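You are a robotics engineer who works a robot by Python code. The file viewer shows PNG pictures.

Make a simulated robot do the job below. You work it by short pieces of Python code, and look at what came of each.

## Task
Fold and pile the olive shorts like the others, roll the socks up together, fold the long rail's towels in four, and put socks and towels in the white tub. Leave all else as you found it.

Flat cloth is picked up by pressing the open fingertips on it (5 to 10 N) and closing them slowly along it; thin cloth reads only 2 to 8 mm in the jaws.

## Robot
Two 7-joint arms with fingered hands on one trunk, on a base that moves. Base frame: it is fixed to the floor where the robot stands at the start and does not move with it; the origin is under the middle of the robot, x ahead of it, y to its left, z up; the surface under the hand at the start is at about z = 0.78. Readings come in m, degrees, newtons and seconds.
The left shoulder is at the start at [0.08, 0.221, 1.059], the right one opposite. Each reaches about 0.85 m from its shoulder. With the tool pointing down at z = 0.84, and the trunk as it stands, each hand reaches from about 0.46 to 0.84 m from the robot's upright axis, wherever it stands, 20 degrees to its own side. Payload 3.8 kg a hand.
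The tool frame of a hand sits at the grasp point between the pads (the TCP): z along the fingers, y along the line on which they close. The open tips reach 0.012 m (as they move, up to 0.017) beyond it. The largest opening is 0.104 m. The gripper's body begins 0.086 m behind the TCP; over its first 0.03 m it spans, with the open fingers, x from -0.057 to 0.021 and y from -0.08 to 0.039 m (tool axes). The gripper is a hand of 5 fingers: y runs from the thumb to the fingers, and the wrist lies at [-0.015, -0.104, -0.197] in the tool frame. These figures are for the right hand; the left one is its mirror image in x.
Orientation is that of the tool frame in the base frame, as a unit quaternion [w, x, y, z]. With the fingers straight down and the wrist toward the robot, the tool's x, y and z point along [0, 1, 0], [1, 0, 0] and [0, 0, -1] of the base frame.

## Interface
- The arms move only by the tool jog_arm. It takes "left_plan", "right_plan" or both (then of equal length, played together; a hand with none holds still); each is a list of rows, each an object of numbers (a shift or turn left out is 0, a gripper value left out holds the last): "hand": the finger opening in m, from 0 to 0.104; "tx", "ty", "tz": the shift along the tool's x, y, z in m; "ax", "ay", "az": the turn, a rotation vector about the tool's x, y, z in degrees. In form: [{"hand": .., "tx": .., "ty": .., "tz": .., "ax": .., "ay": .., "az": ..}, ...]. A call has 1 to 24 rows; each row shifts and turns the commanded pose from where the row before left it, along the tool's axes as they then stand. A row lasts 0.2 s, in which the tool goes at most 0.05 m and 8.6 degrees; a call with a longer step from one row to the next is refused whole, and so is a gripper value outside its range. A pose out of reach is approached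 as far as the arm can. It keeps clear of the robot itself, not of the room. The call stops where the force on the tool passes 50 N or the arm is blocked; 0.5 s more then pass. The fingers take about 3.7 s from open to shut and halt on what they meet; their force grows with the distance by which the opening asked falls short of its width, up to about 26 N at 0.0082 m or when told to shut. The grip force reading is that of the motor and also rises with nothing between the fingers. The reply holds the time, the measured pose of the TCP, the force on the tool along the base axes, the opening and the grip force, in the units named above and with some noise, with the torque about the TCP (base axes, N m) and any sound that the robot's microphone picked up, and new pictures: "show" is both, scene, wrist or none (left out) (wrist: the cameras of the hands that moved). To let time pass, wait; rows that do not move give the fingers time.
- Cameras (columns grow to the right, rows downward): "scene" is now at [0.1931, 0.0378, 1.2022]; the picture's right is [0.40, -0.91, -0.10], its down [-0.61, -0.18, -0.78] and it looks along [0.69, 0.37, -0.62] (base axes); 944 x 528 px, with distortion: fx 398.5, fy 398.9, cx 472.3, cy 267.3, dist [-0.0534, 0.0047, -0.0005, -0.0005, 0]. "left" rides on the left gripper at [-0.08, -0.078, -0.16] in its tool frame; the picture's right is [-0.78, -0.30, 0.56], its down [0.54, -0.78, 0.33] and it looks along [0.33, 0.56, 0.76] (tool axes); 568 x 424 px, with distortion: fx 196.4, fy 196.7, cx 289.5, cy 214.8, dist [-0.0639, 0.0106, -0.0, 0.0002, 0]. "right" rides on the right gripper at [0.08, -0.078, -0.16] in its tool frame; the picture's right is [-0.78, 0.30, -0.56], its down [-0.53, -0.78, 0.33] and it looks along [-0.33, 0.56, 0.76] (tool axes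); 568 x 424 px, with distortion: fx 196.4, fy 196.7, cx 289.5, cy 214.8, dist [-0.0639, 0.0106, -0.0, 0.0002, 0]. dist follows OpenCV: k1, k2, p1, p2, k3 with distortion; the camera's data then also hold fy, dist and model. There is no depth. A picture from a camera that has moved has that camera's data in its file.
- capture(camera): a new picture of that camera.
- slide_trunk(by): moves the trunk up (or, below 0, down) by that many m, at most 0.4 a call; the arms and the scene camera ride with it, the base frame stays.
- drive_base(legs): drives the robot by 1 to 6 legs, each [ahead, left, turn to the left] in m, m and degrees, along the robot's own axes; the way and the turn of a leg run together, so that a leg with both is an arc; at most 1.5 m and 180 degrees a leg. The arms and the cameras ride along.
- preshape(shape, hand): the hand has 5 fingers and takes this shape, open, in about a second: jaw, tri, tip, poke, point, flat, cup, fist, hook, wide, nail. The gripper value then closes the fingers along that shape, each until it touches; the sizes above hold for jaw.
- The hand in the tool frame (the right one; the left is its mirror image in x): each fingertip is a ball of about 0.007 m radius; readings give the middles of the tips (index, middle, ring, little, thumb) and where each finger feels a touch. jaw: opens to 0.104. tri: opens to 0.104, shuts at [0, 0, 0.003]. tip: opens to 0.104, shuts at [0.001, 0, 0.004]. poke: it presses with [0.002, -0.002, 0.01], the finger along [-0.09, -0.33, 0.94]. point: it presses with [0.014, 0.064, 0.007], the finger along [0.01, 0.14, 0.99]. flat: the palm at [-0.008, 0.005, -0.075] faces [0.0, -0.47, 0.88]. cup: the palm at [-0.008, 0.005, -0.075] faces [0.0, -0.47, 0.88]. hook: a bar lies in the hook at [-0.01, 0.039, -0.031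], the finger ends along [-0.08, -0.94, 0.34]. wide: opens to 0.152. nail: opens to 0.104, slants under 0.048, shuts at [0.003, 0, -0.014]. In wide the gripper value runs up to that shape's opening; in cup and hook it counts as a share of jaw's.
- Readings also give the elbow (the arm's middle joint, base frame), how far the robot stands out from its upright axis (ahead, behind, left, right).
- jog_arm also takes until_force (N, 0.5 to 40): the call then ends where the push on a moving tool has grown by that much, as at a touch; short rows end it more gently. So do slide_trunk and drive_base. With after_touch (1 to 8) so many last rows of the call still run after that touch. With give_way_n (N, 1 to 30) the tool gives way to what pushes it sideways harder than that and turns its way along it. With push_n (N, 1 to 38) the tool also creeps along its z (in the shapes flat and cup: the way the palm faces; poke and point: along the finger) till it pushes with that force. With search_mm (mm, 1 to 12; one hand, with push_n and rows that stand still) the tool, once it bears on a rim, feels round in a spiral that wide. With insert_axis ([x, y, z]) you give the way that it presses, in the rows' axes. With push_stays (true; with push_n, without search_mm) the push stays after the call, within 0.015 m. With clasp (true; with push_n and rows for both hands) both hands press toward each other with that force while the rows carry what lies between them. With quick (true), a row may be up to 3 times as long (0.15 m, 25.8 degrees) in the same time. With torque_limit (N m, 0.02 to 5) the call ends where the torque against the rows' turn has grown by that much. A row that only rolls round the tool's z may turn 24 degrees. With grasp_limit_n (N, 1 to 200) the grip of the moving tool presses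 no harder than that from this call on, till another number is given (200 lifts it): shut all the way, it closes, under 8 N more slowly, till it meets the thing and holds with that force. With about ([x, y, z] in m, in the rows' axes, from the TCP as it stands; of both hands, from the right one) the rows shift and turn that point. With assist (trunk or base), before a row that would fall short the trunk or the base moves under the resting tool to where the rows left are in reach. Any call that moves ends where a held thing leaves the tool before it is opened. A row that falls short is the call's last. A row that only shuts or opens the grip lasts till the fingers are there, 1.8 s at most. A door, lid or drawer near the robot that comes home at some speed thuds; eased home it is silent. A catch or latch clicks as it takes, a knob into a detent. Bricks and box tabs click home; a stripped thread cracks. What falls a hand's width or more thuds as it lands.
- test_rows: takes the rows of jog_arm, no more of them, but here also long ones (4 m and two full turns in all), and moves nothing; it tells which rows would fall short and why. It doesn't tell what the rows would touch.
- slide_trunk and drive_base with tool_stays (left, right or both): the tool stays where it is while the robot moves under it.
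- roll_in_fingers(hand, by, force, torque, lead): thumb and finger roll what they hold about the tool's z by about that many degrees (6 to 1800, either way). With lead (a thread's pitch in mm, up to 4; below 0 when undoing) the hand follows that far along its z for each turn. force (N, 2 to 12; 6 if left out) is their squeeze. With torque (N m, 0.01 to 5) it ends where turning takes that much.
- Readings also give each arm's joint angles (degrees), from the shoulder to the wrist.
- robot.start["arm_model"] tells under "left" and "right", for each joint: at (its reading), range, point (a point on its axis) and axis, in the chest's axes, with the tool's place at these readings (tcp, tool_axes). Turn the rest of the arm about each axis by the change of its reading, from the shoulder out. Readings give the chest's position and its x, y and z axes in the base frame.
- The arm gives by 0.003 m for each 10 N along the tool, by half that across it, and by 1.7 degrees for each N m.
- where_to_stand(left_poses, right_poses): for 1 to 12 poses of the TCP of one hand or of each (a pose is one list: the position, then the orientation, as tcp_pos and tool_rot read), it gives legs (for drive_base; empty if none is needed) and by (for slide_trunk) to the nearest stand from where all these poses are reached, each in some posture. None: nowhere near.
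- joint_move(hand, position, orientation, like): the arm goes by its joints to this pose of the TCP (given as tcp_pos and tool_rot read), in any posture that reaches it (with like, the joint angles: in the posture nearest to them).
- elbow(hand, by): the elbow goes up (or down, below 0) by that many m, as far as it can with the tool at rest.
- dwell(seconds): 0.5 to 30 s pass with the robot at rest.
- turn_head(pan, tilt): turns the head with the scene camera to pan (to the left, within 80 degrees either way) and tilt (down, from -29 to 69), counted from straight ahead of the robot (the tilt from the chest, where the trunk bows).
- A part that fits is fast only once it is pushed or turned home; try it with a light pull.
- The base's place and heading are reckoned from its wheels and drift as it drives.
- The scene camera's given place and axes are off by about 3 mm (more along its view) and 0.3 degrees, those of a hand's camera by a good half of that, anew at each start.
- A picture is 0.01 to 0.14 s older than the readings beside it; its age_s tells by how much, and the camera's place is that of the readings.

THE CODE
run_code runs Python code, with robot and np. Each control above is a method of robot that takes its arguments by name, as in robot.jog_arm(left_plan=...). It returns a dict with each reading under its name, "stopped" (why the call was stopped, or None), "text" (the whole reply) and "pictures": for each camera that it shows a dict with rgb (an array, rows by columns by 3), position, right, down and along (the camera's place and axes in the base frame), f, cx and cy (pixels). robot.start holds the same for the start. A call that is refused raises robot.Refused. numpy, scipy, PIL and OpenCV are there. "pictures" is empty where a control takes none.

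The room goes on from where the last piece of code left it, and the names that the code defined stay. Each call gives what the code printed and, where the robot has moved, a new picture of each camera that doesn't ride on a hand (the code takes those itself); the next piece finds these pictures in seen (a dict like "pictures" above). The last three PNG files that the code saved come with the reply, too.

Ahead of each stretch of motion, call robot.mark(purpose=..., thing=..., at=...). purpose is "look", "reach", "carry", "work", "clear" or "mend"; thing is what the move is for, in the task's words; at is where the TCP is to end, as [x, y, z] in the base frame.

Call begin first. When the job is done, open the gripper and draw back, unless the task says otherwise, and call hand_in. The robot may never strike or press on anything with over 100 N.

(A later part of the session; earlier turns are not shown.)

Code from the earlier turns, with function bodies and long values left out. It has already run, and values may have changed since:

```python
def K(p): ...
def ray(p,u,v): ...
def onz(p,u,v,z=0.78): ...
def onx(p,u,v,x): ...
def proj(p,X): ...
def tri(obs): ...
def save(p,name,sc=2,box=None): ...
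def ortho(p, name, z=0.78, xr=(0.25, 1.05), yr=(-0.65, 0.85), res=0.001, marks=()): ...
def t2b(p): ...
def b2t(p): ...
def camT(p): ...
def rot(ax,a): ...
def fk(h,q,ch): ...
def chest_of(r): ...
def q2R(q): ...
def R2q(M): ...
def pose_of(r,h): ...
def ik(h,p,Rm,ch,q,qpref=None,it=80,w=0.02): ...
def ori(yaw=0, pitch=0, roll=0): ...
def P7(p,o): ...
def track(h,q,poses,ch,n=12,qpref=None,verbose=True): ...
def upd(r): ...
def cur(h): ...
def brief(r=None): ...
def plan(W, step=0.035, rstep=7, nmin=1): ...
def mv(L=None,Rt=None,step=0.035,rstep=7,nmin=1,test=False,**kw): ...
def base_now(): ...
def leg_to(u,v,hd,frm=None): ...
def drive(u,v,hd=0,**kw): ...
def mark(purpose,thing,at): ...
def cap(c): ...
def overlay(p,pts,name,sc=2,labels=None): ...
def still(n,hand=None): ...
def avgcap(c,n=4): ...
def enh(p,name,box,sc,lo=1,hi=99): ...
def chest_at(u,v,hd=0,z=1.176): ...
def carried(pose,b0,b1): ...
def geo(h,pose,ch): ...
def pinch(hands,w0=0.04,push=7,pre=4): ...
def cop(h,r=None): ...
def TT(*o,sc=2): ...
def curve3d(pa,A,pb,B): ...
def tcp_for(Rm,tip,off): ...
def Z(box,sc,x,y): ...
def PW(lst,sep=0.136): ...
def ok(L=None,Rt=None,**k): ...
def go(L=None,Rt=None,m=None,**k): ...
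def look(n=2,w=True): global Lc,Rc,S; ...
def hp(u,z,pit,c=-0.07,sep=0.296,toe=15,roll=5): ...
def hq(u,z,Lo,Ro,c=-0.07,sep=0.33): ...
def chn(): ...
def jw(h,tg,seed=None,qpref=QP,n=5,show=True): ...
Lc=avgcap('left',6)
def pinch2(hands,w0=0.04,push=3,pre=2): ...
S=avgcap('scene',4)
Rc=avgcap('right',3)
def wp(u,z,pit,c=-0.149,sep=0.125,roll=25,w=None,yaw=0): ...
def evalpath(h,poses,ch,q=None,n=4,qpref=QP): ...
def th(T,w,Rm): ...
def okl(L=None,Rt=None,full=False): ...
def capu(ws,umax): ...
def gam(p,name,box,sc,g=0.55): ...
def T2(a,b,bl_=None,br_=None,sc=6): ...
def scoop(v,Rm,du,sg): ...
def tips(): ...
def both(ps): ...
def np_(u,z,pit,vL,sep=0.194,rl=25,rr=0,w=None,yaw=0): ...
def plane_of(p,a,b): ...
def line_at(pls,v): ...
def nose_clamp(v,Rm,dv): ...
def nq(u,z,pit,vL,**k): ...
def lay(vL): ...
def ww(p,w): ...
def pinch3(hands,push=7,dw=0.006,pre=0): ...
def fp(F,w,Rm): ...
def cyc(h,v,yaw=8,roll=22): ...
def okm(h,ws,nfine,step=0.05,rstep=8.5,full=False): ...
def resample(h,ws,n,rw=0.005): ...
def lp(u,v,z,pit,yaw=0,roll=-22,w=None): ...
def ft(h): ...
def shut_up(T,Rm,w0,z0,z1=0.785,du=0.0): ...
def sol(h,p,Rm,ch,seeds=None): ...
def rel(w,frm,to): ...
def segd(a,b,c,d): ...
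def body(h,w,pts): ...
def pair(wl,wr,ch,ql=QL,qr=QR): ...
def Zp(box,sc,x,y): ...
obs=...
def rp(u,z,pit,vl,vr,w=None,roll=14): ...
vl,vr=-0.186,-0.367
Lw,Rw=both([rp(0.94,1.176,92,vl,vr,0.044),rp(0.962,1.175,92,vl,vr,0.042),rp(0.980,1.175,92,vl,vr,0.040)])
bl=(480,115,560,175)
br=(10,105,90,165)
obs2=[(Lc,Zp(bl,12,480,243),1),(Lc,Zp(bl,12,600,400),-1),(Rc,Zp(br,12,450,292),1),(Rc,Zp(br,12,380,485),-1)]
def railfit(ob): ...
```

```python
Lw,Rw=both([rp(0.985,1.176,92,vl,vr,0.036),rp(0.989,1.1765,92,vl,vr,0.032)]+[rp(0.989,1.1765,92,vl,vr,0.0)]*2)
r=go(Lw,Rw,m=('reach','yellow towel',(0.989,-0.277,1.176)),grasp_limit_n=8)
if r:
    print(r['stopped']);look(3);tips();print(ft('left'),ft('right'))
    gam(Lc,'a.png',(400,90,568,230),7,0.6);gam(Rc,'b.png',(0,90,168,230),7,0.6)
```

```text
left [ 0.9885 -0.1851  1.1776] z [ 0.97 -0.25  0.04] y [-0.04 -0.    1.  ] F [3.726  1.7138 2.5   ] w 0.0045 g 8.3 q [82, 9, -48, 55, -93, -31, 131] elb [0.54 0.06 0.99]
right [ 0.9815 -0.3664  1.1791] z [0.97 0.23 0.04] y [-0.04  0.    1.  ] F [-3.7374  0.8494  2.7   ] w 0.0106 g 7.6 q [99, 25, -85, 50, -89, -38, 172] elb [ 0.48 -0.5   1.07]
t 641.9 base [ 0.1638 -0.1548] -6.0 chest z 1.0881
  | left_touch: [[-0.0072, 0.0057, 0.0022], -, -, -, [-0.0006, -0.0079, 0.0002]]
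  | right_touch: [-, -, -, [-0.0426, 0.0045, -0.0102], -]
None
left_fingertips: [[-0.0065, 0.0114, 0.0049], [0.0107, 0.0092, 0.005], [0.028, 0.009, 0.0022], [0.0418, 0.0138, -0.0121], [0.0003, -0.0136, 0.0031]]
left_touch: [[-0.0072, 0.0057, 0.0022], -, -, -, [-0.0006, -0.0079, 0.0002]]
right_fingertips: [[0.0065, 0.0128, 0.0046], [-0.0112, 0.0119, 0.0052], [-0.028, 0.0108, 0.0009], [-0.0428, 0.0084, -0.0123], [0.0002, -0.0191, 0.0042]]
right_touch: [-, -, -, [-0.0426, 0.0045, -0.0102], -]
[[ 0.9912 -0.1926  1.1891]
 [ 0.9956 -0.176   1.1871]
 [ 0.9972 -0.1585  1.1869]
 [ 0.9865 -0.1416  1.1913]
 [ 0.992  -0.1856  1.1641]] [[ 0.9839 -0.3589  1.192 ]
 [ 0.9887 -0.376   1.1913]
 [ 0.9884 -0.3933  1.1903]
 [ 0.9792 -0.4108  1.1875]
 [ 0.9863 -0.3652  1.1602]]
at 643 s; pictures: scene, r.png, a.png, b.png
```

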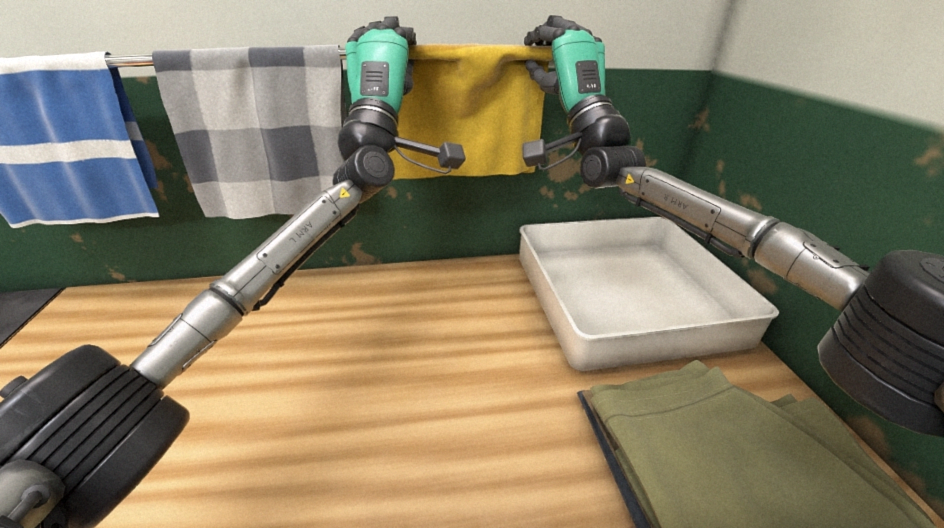

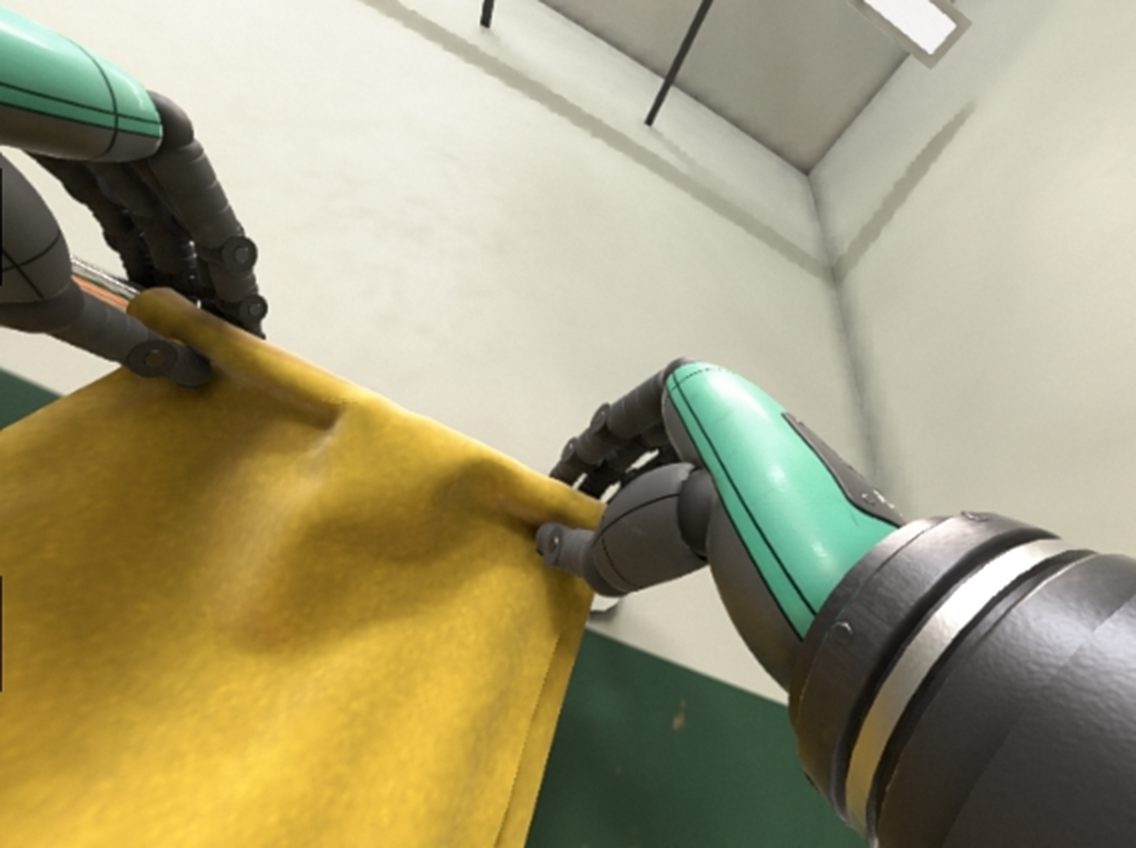

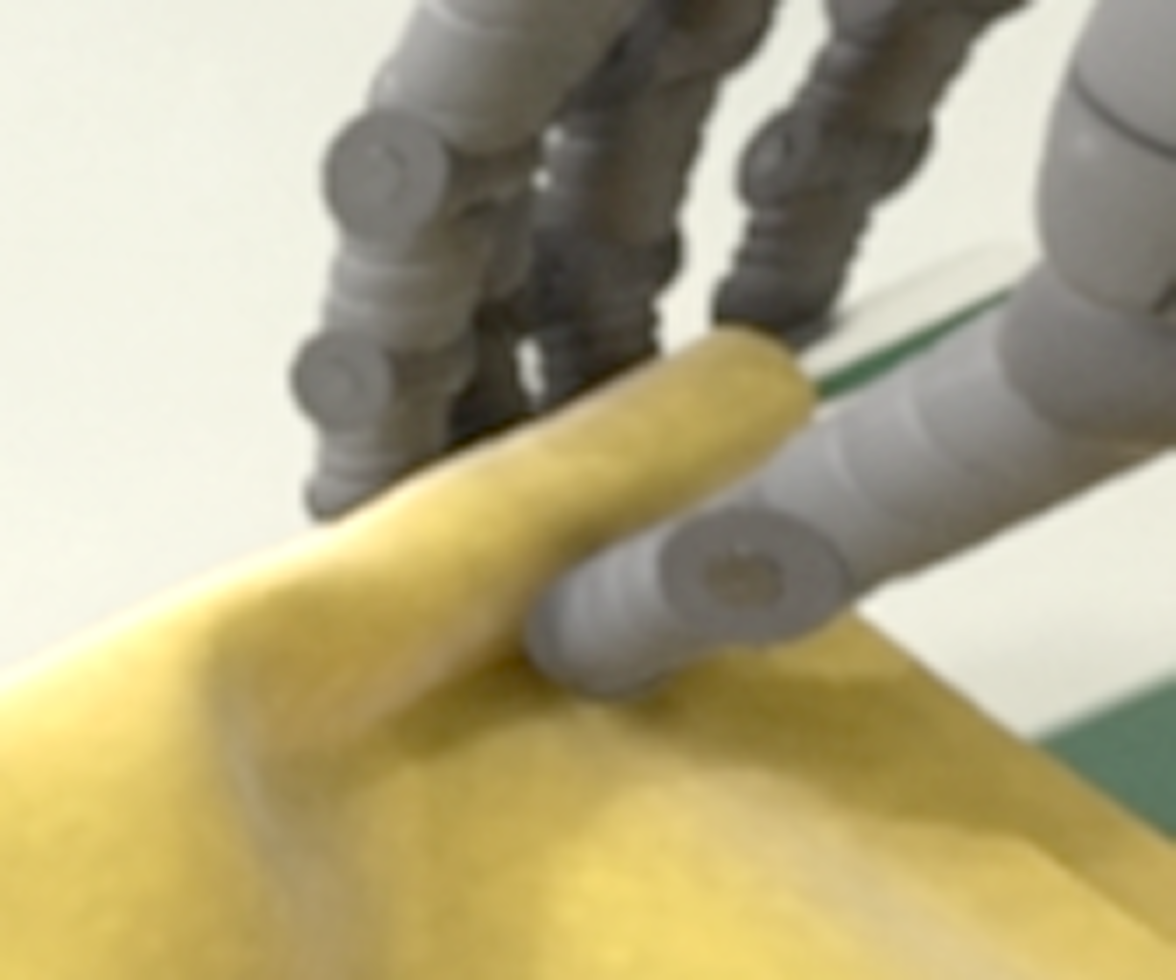

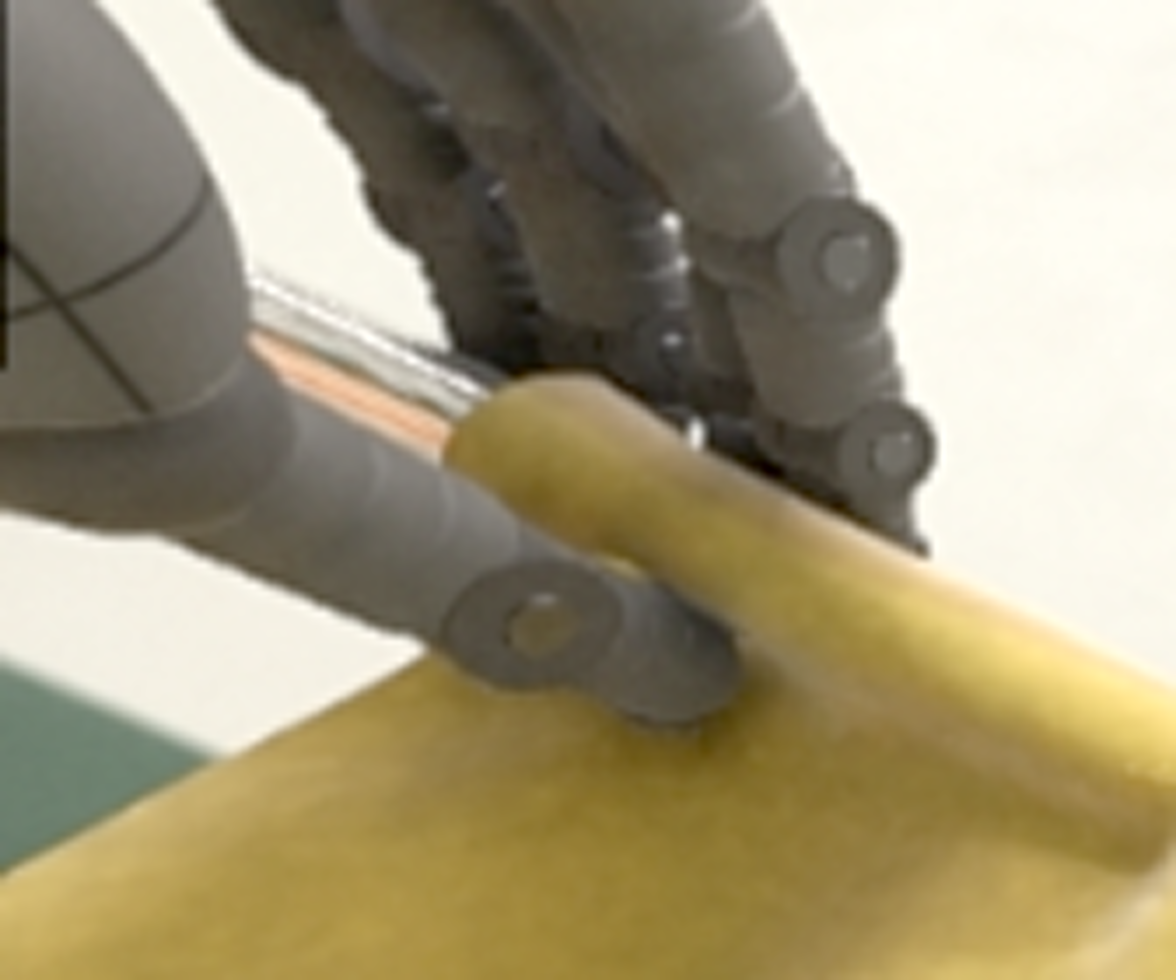

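```python
def shift_rows(h,d,n,hand=None):
    Rm=cur(h)[1];t=Rm.T@np.array(d,float)/n
    return [dict(tx=float(t[0]),ty=float(t[1]),tz=float(t[2]),**({} if hand is None else {'hand':hand})) for _ in range(n)]
mark('work','yellow towel',(0.96,-0.277,1.177))
r=upd(robot.jog_arm(left_plan=shift_rows('left',(-0.030,0,0),15),right_plan=shift_rows('right',(-0.030,0,0),15)));brief();print(r['stopped'])
look(3);tips();print(ft('left'),ft('right'))
gam(Lc,'a.png',(400,90,568,230),7,0.6);gam(Rc,'b.png',(0,90,168,230),7,0.6)
```

```text
left [ 0.9587 -0.1857  1.1762] z [ 0.97 -0.25  0.03] y [-0.03 -0.    1.  ] F [ 0.6489  1.4659 -0.6   ] w 0.0014 g 6.6 q [75, 12, -44, 68, -86, -29, 118] elb [0.53 0.07 0.96]
right [ 0.9544 -0.3663  1.1761] z [0.97 0.24 0.03] y [-0.03 -0.    1.  ] F [-0.3546  0.7709 -1.6   ] w 0.0025 g 8.7 q [96, 32, -81, 63, -84, -38, 162] elb [ 0.46 -0.54  1.06]
t 646.9 base [ 0.1638 -0.1548] -6.0 chest z 1.0879
None
left_fingertips: [[-0.0063, 0.0063, 0.0045], [0.0111, 0.0064, 0.0031], [0.0267, 0.0052, 0.0002], [0.0418, 0.0138, -0.0121], [0.0004, -0.008, 0.0024]]
right_fingertips: [[0.0075, 0.0064, 0.0046], [-0.0107, 0.0068, 0.0046], [-0.0271, 0.0062, -0.0006], [-0.0423, 0.0029, -0.0116], [0.0002, -0.009, 0.0023]]
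[[ 0.9613 -0.1929  1.1826]
 [ 0.9643 -0.1757  1.1828]
 [ 0.9654 -0.1599  1.1817]
 [ 0.957  -0.1422  1.1901]
 [ 0.9614 -0.1858  1.1683]] [[ 0.9569 -0.3579  1.1826]
 [ 0.9612 -0.3756  1.1831]
 [ 0.96   -0.3927  1.1825]
 [ 0.953  -0.4101  1.179 ]
 [ 0.9569 -0.3655  1.1672]]
at 648 s; pictures: scene, r.png, a.png, b.png
```

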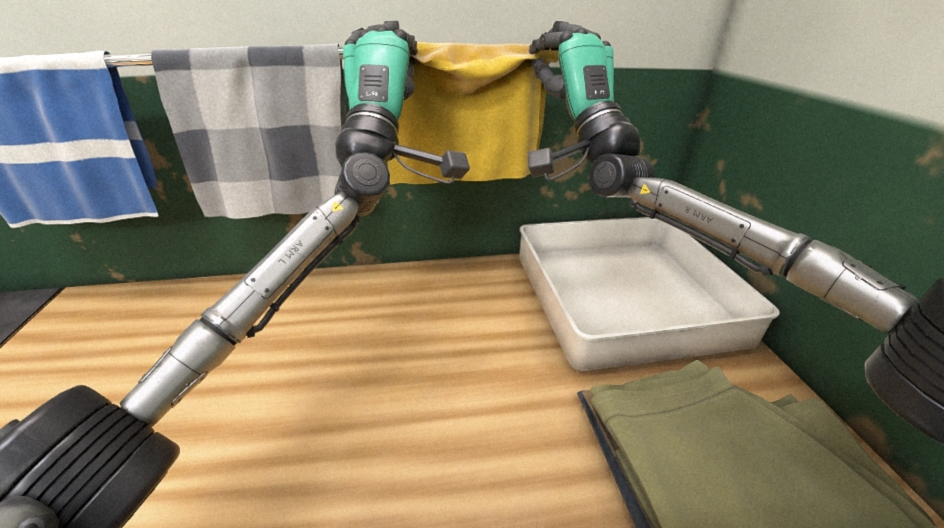

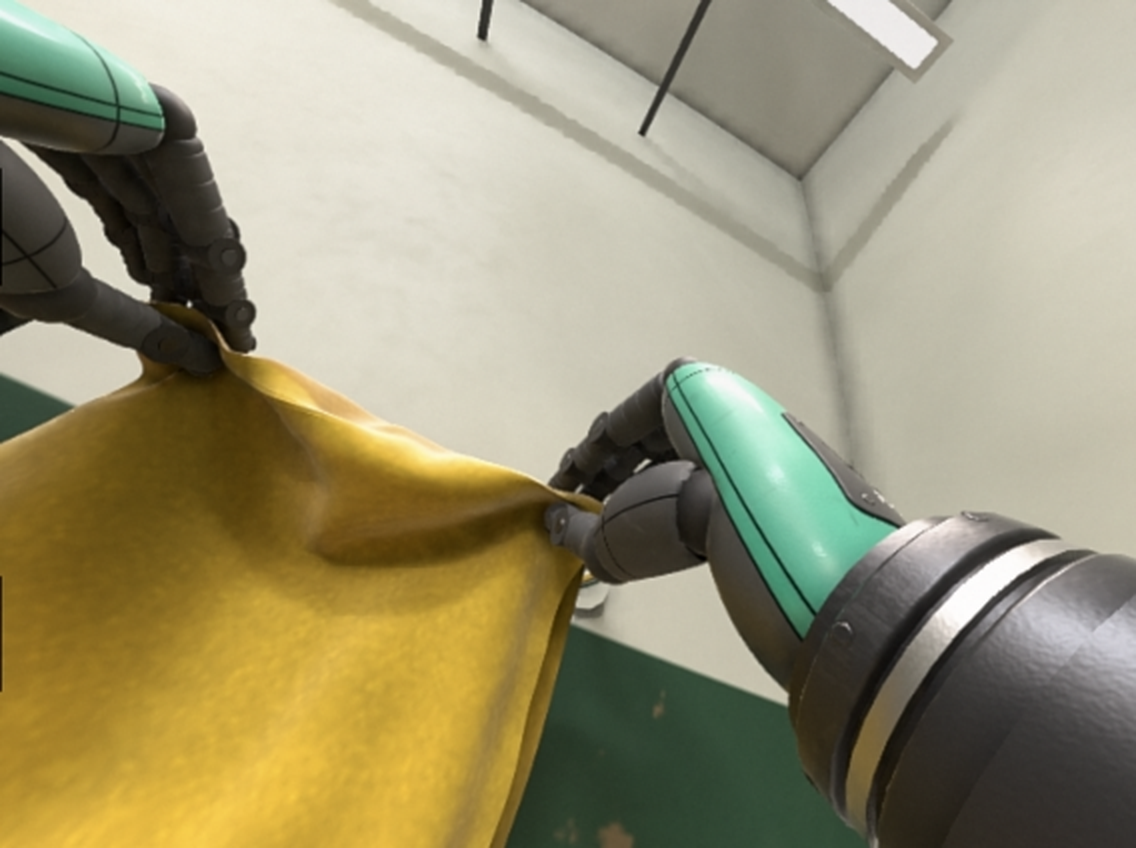

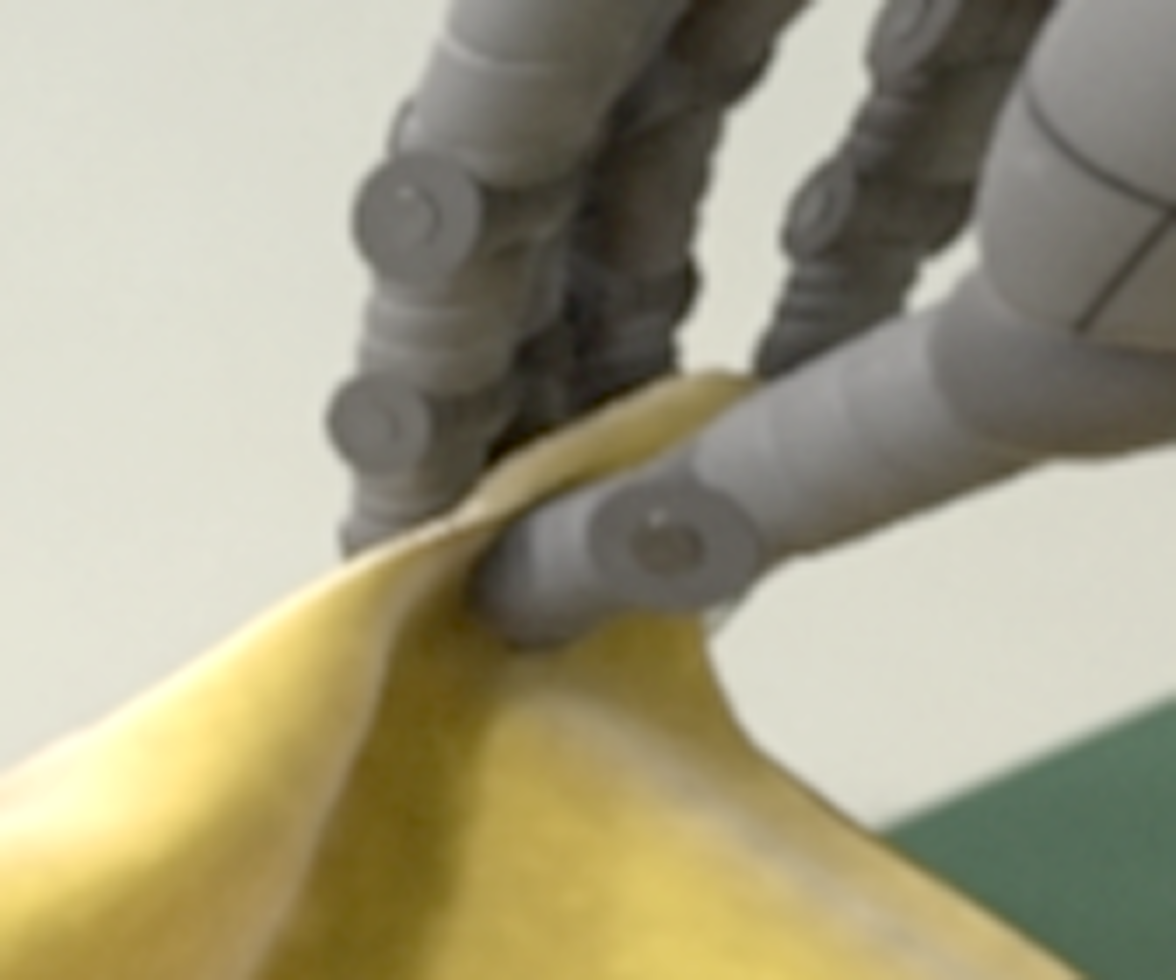

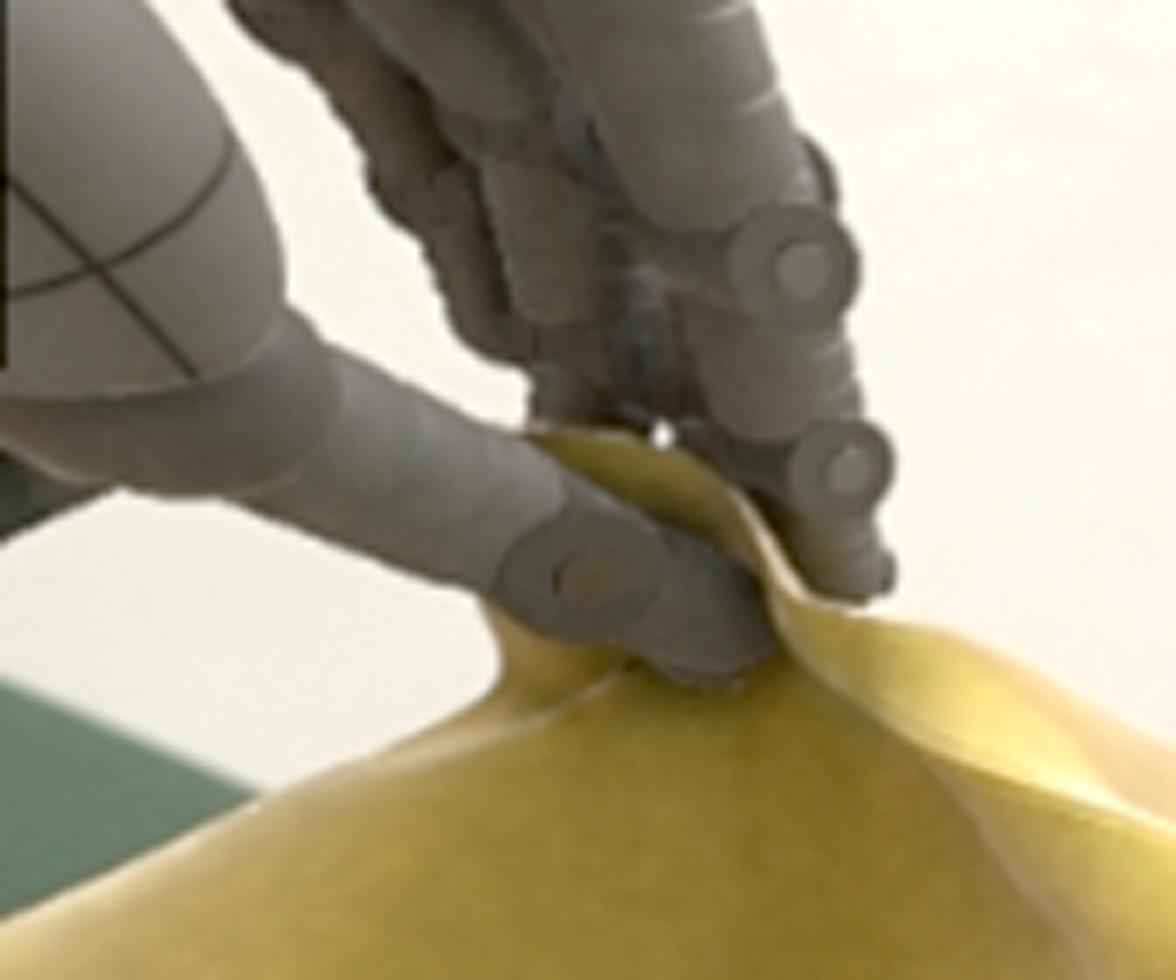

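```python
Lw,Rw=both([rp(0.952,1.180,90,vl,vr,0.0),rp(0.94,1.192,84,vl+0.003,vr-0.003),rp(0.915,1.205,74,vl+0.005,vr-0.005)])
r=go(Lw,Rw,m=('carry','yellow towel',(0.45,-0.13,0.80)),step=0.012,rstep=5,grasp_limit_n=18)
print(r['stopped'])
if not r['stopped']:
    B2=(-0.10,-0.045,-15)
    r=drive(*B2);brief();print(r['stopped'])
look(3);tips()
```

```text
left [ 0.9148 -0.1814  1.2048] z [ 0.94 -0.24 -0.26] y [0.27 0.   0.96] F [ 0.2981  1.3824 -1.1   ] w 0.0 g 17.9 q [78, 17, -43, 88, -25, -42, 66] elb [0.53 0.1  0.98]
right [ 0.9138 -0.3717  1.2056] z [ 0.93  0.24 -0.26] y [ 0.27 -0.    0.96] F [-0.4343  0.2673 -1.6   ] w 0.0 g 18.2 q [108, 45, -85, 84, -31, -24, 122] elb [ 0.42 -0.59  1.1 ]
t 650.1 base [ 0.1638 -0.1548] -6.0 chest z 1.0883
None
left [ 0.6372 -0.1857  1.2059] z [ 0.89 -0.38 -0.26] y [ 0.27 -0.04  0.96] F [ 0.451   1.2193 -0.9   ] w 0.0 g 18.0 q [78, 17, -43, 88, -25, -42, 66] elb [0.3  0.15 0.98]
right [ 0.6066 -0.3737  1.206 ] z [ 0.96  0.09 -0.27] y [ 0.27 -0.05  0.96] F [-0.4484  0.8056 -1.5   ] w 0.0 g 18.4 q [108, 45, -85, 84, -30, -24, 122] elb [ 0.08 -0.51  1.1 ]
t 652.5 base [-0.102  -0.0397] -14.9 chest z 1.0885
None
left_fingertips: [[-0.0017, 0.0066, 0.005], [0.0111, 0.0017, 0.0032], [0.0266, -0.0012, -0.0021], [0.0416, 0.0038, -0.0125], [0.0005, -0.0059, 0.0014]]
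right_fingertips: [[0.0083, 0.0049, 0.0042], [-0.0122, 0.0048, 0.0047], [-0.0266, -0.0001, -0.0026], [-0.0422, 0.0013, -0.0129], [0.0017, -0.0085, 0.0027]]
at 654 s; pictures: scene, s.png, l.png, r.png
```

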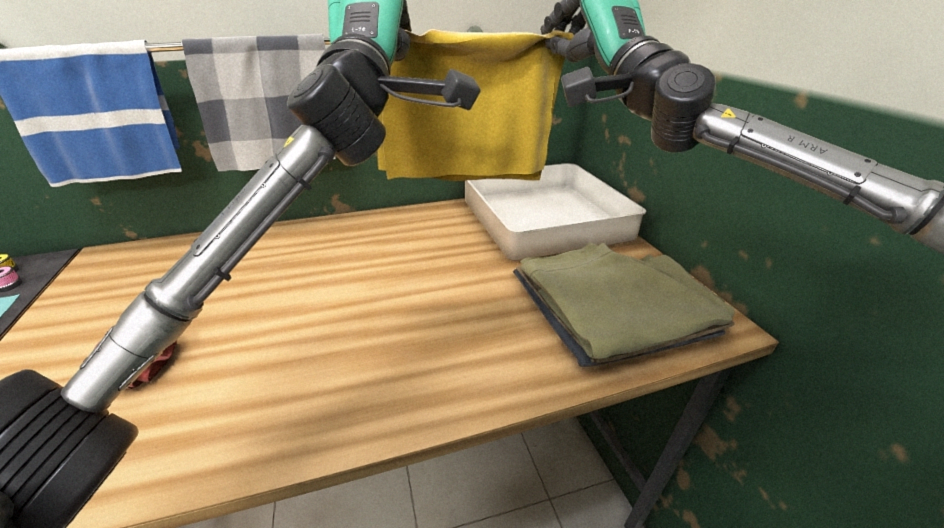

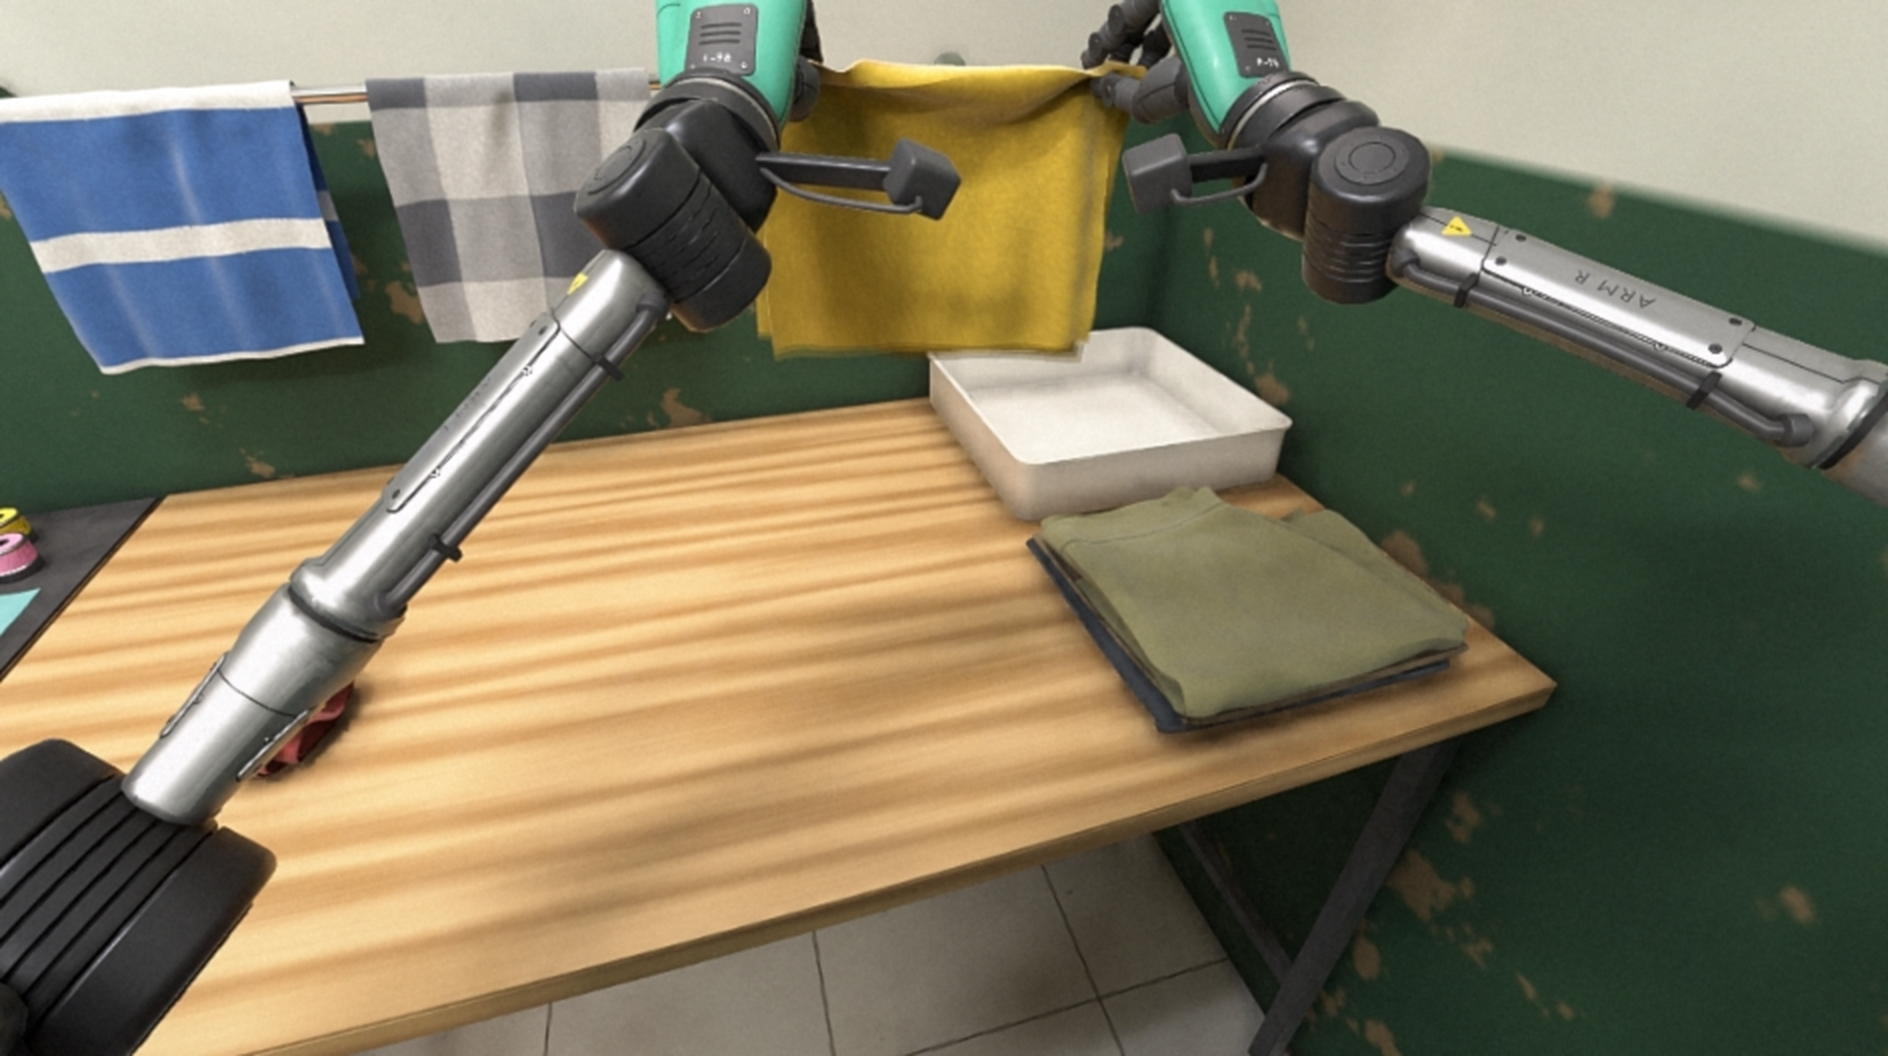

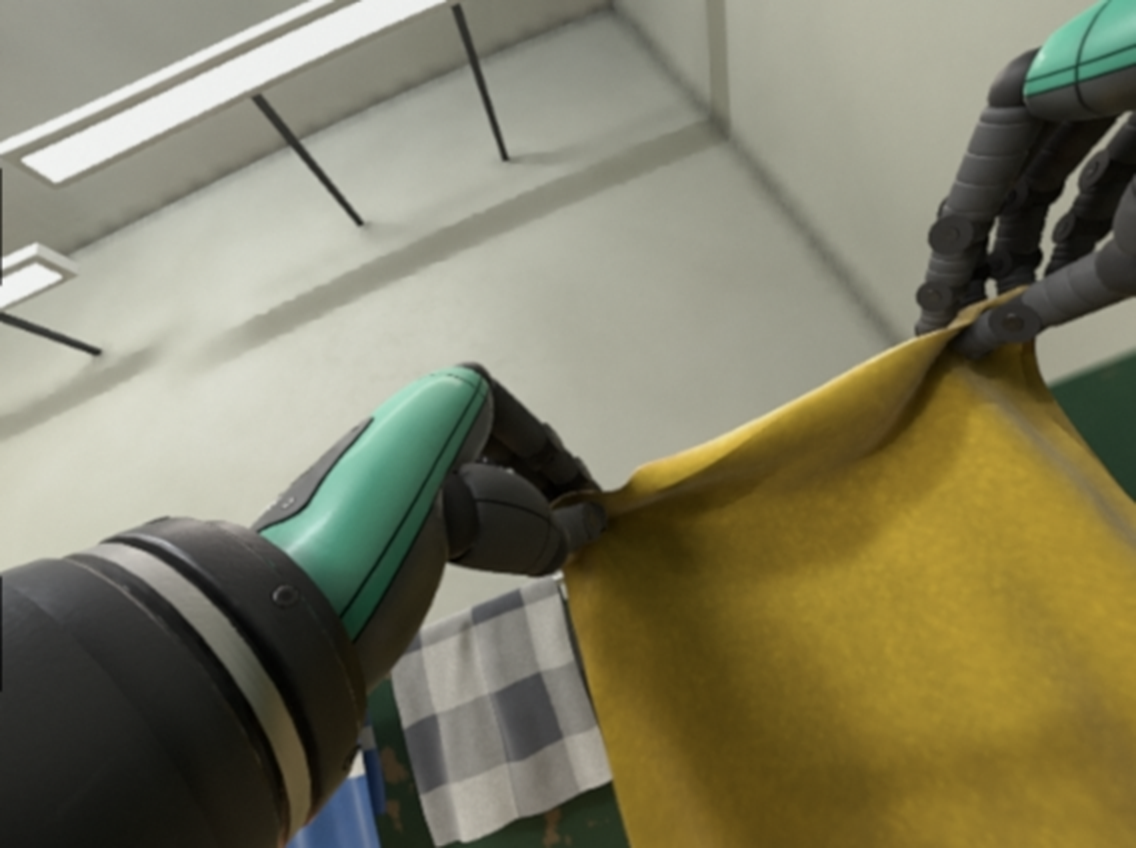

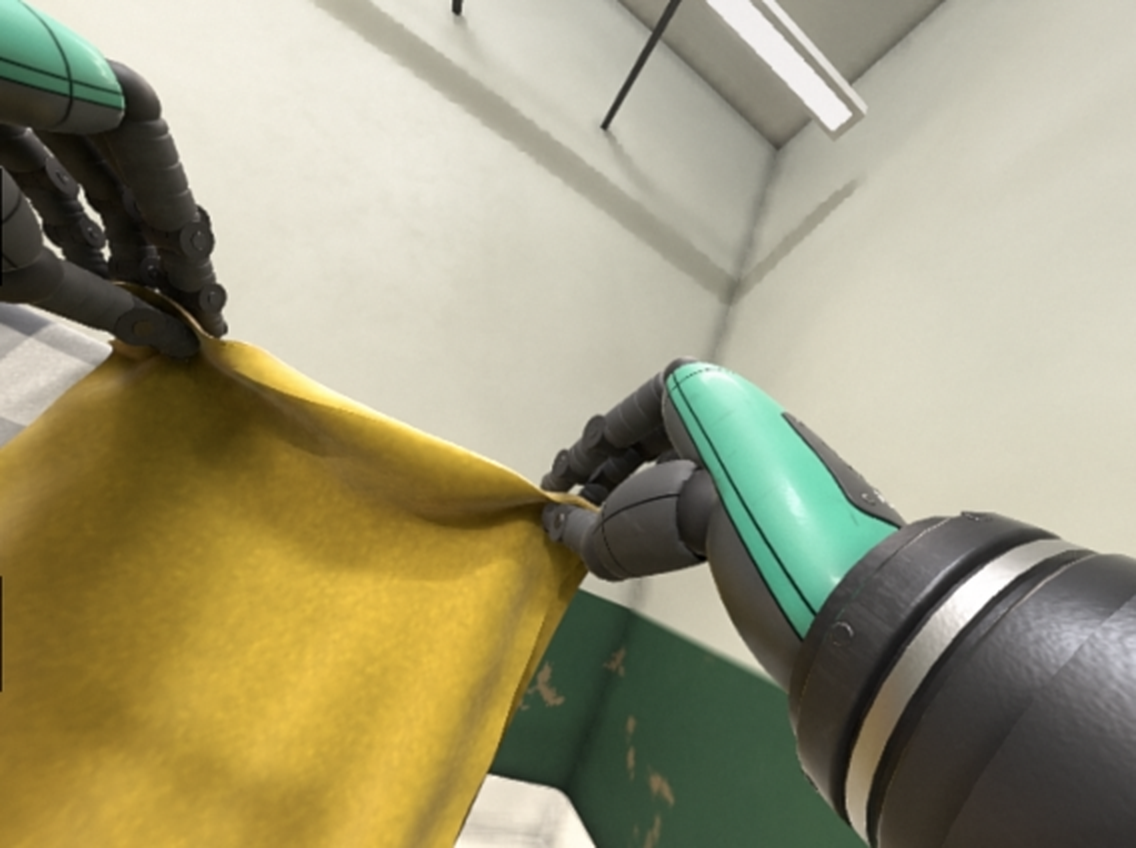

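```python
for (x,y) in [(1555,684),(1250,768),(900,868),(500,983),(1165,733),(1027,542)]:
    print(onz(S,x/2,y/2,0.778))
def prs(cu,cv,z,phi,pit,lagl,lagr,sep=0.192,rl=13,rr=17,w=None):
    d=np.array([-np.sin(np.radians(phi)),np.cos(np.radians(phi))])*sep/2
    return lp(cu+d[0],cv+d[1],z,pit,phi+lagl,-rl,w),lp(cu-d[0],cv-d[1],z,pit,phi+lagr,rr,w)
def turn_path(c,cu=0.453):
    return both([prs(0.56,c-0.055,1.17,-30,62,3,6,rl=14,rr=15),prs(0.50,c-0.075,1.12,-55,52,9,15),prs(cu+0.008,c-0.10,1.07,-78,45,15,25),prs(cu,c-0.125,1.025,-90,42,18,30)])
def lay_path(c,cu=0.453):
    return both([prs(cu,c-0.11,1.0,-90,42,18,30),prs(cu,c-0.04,0.935,-90,40,18,30),prs(cu,c+0.04,0.86,-90,35,18,30),prs(cu,c+0.085,0.818,-90,31,18,30),prs(cu,c+0.105,0.799,-90,28,18,30)])
c=-0.23
A=turn_path(c);Bp=lay_path(c)
print(ok(*A,step=0.03,rstep=6));print(len(plan({'left':A[0],'right':A[1]},0.03,6)['left']))
print(ok(A[0]+Bp[0],A[1]+Bp[1],step=0.05,rstep=8.5));print(len(plan({'left':A[0]+Bp[0],'right':A[1]+Bp[1]},0.05,8.5)['left']))
```

```text
[ 0.3689 -0.7274  0.778 ]
[ 0.3765 -0.4268  0.778 ]
[ 0.376  -0.1644  0.778 ]
[0.3695 0.071  0.778 ]
[ 0.4254 -0.385   0.778 ]
[ 0.6941 -0.3847  0.778 ]
every row is in reach
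15
every row is in reach
20
at 656 s; pictures: scene
```

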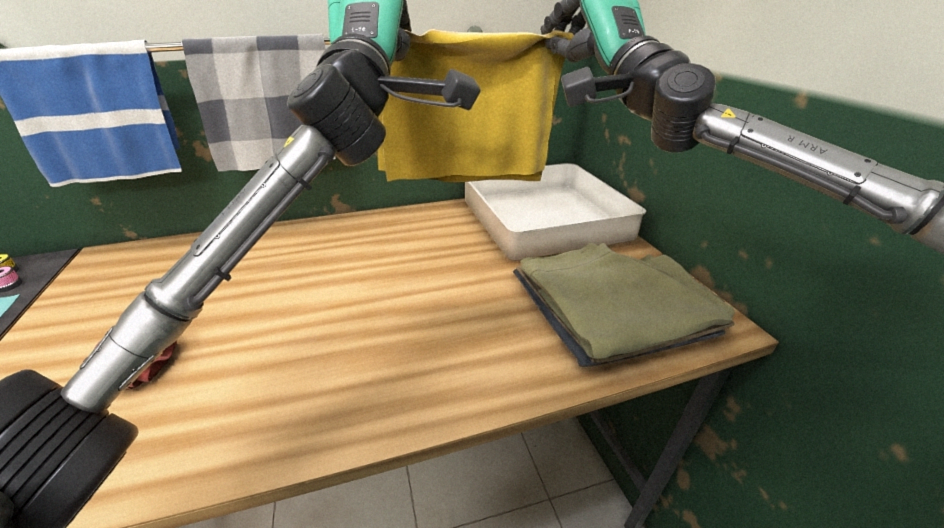

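```python
look(3,False);ortho(S,'o.png',0.778,(0.30,0.46),(-0.55,0.15),0.0004);
```

```text
at 656 s; pictures: s.png, o.png
```

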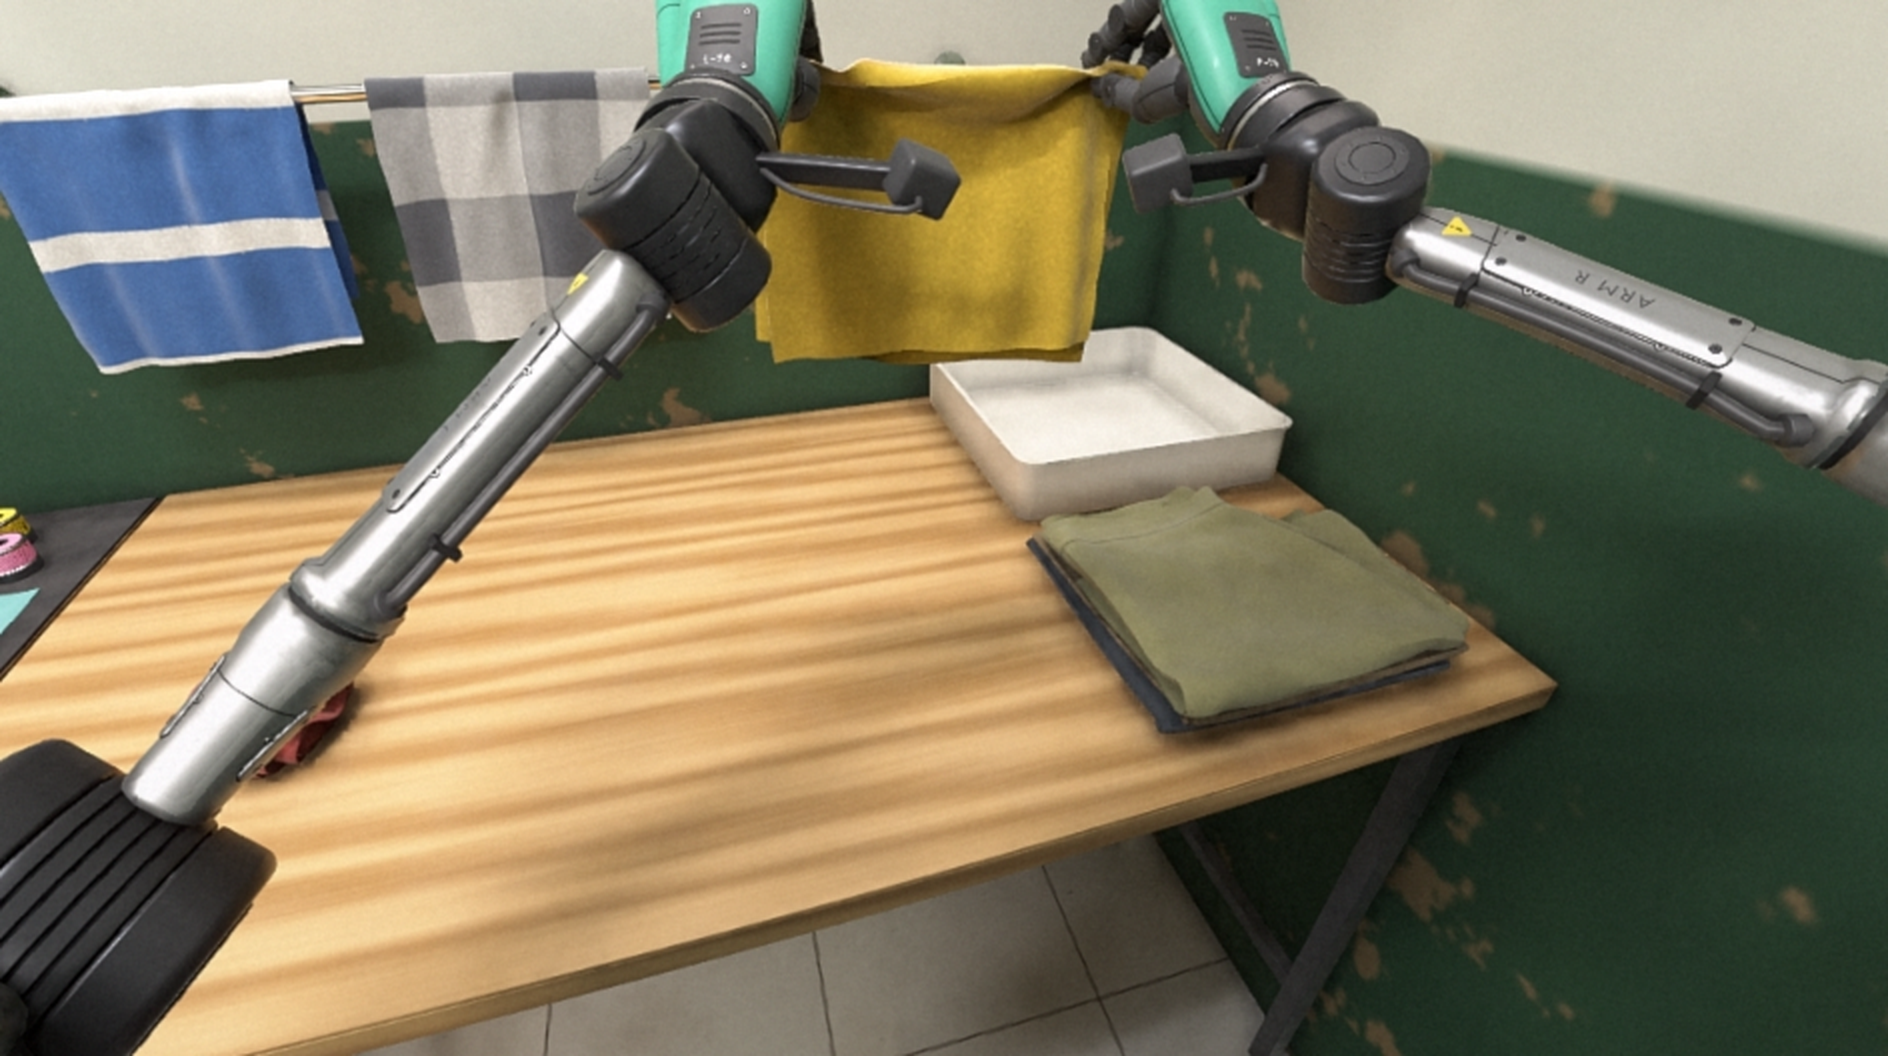

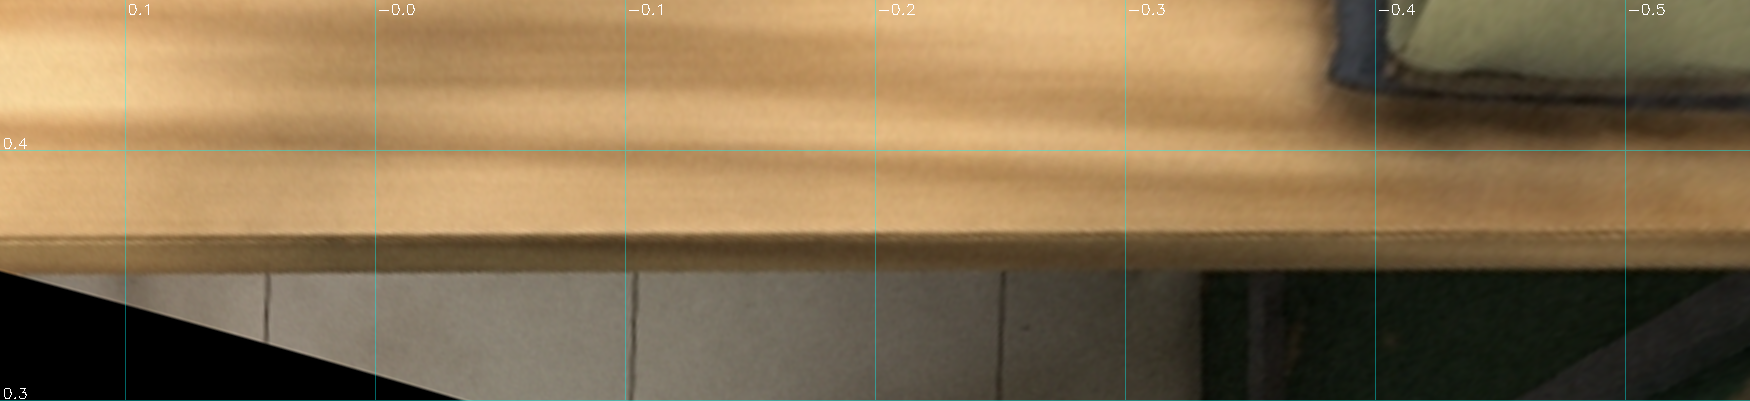

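```python
E=0.368;cu=0.462
A=turn_path(c,cu);Bp=lay_path(c,cu)
r=go(*A,m=('work','yellow towel',(cu,c+0.105,0.80)),step=0.025,rstep=5);print(r['stopped'])
look(2);tips()
```

```text
left [ 0.5587 -0.3555  1.0248] z [-0.01 -0.69 -0.72] y [ 0.23 -0.71  0.67] F [-0.2917 -0.212   0.    ] w 0.0 g 17.3 q [93, 3, -58, 40, 120, -43, -51] elb [0.31 0.07 1.04]
right [ 0.3671 -0.3564  1.0243] z [ 0.58 -0.4  -0.71] y [ 0.37 -0.64  0.67] F [ 0.9135 -0.1247 -1.    ] w 0.0 g 18.0 q [118, 48, -102, 135, 21, -115, 116] elb [ 0.07 -0.52  1.13]
t 660.6 base [-0.1016 -0.0398] -14.9 chest z 1.0886
None
left_fingertips: [[-0.002, 0.0066, 0.0052], [0.0104, 0.0023, 0.0035], [0.0266, -0.0012, -0.0021], [0.0415, 0.0022, -0.013], [0.0005, -0.0059, 0.0014]]
right_fingertips: [[0.0123, 0.0044, 0.0063], [-0.0113, 0.0031, 0.0043], [-0.0266, -0.0001, -0.0026], [-0.0422, 0.0013, -0.0129], [0.0019, -0.0044, 0.0021]]
at 662 s; pictures: scene, s.png, l.png, r.png
```

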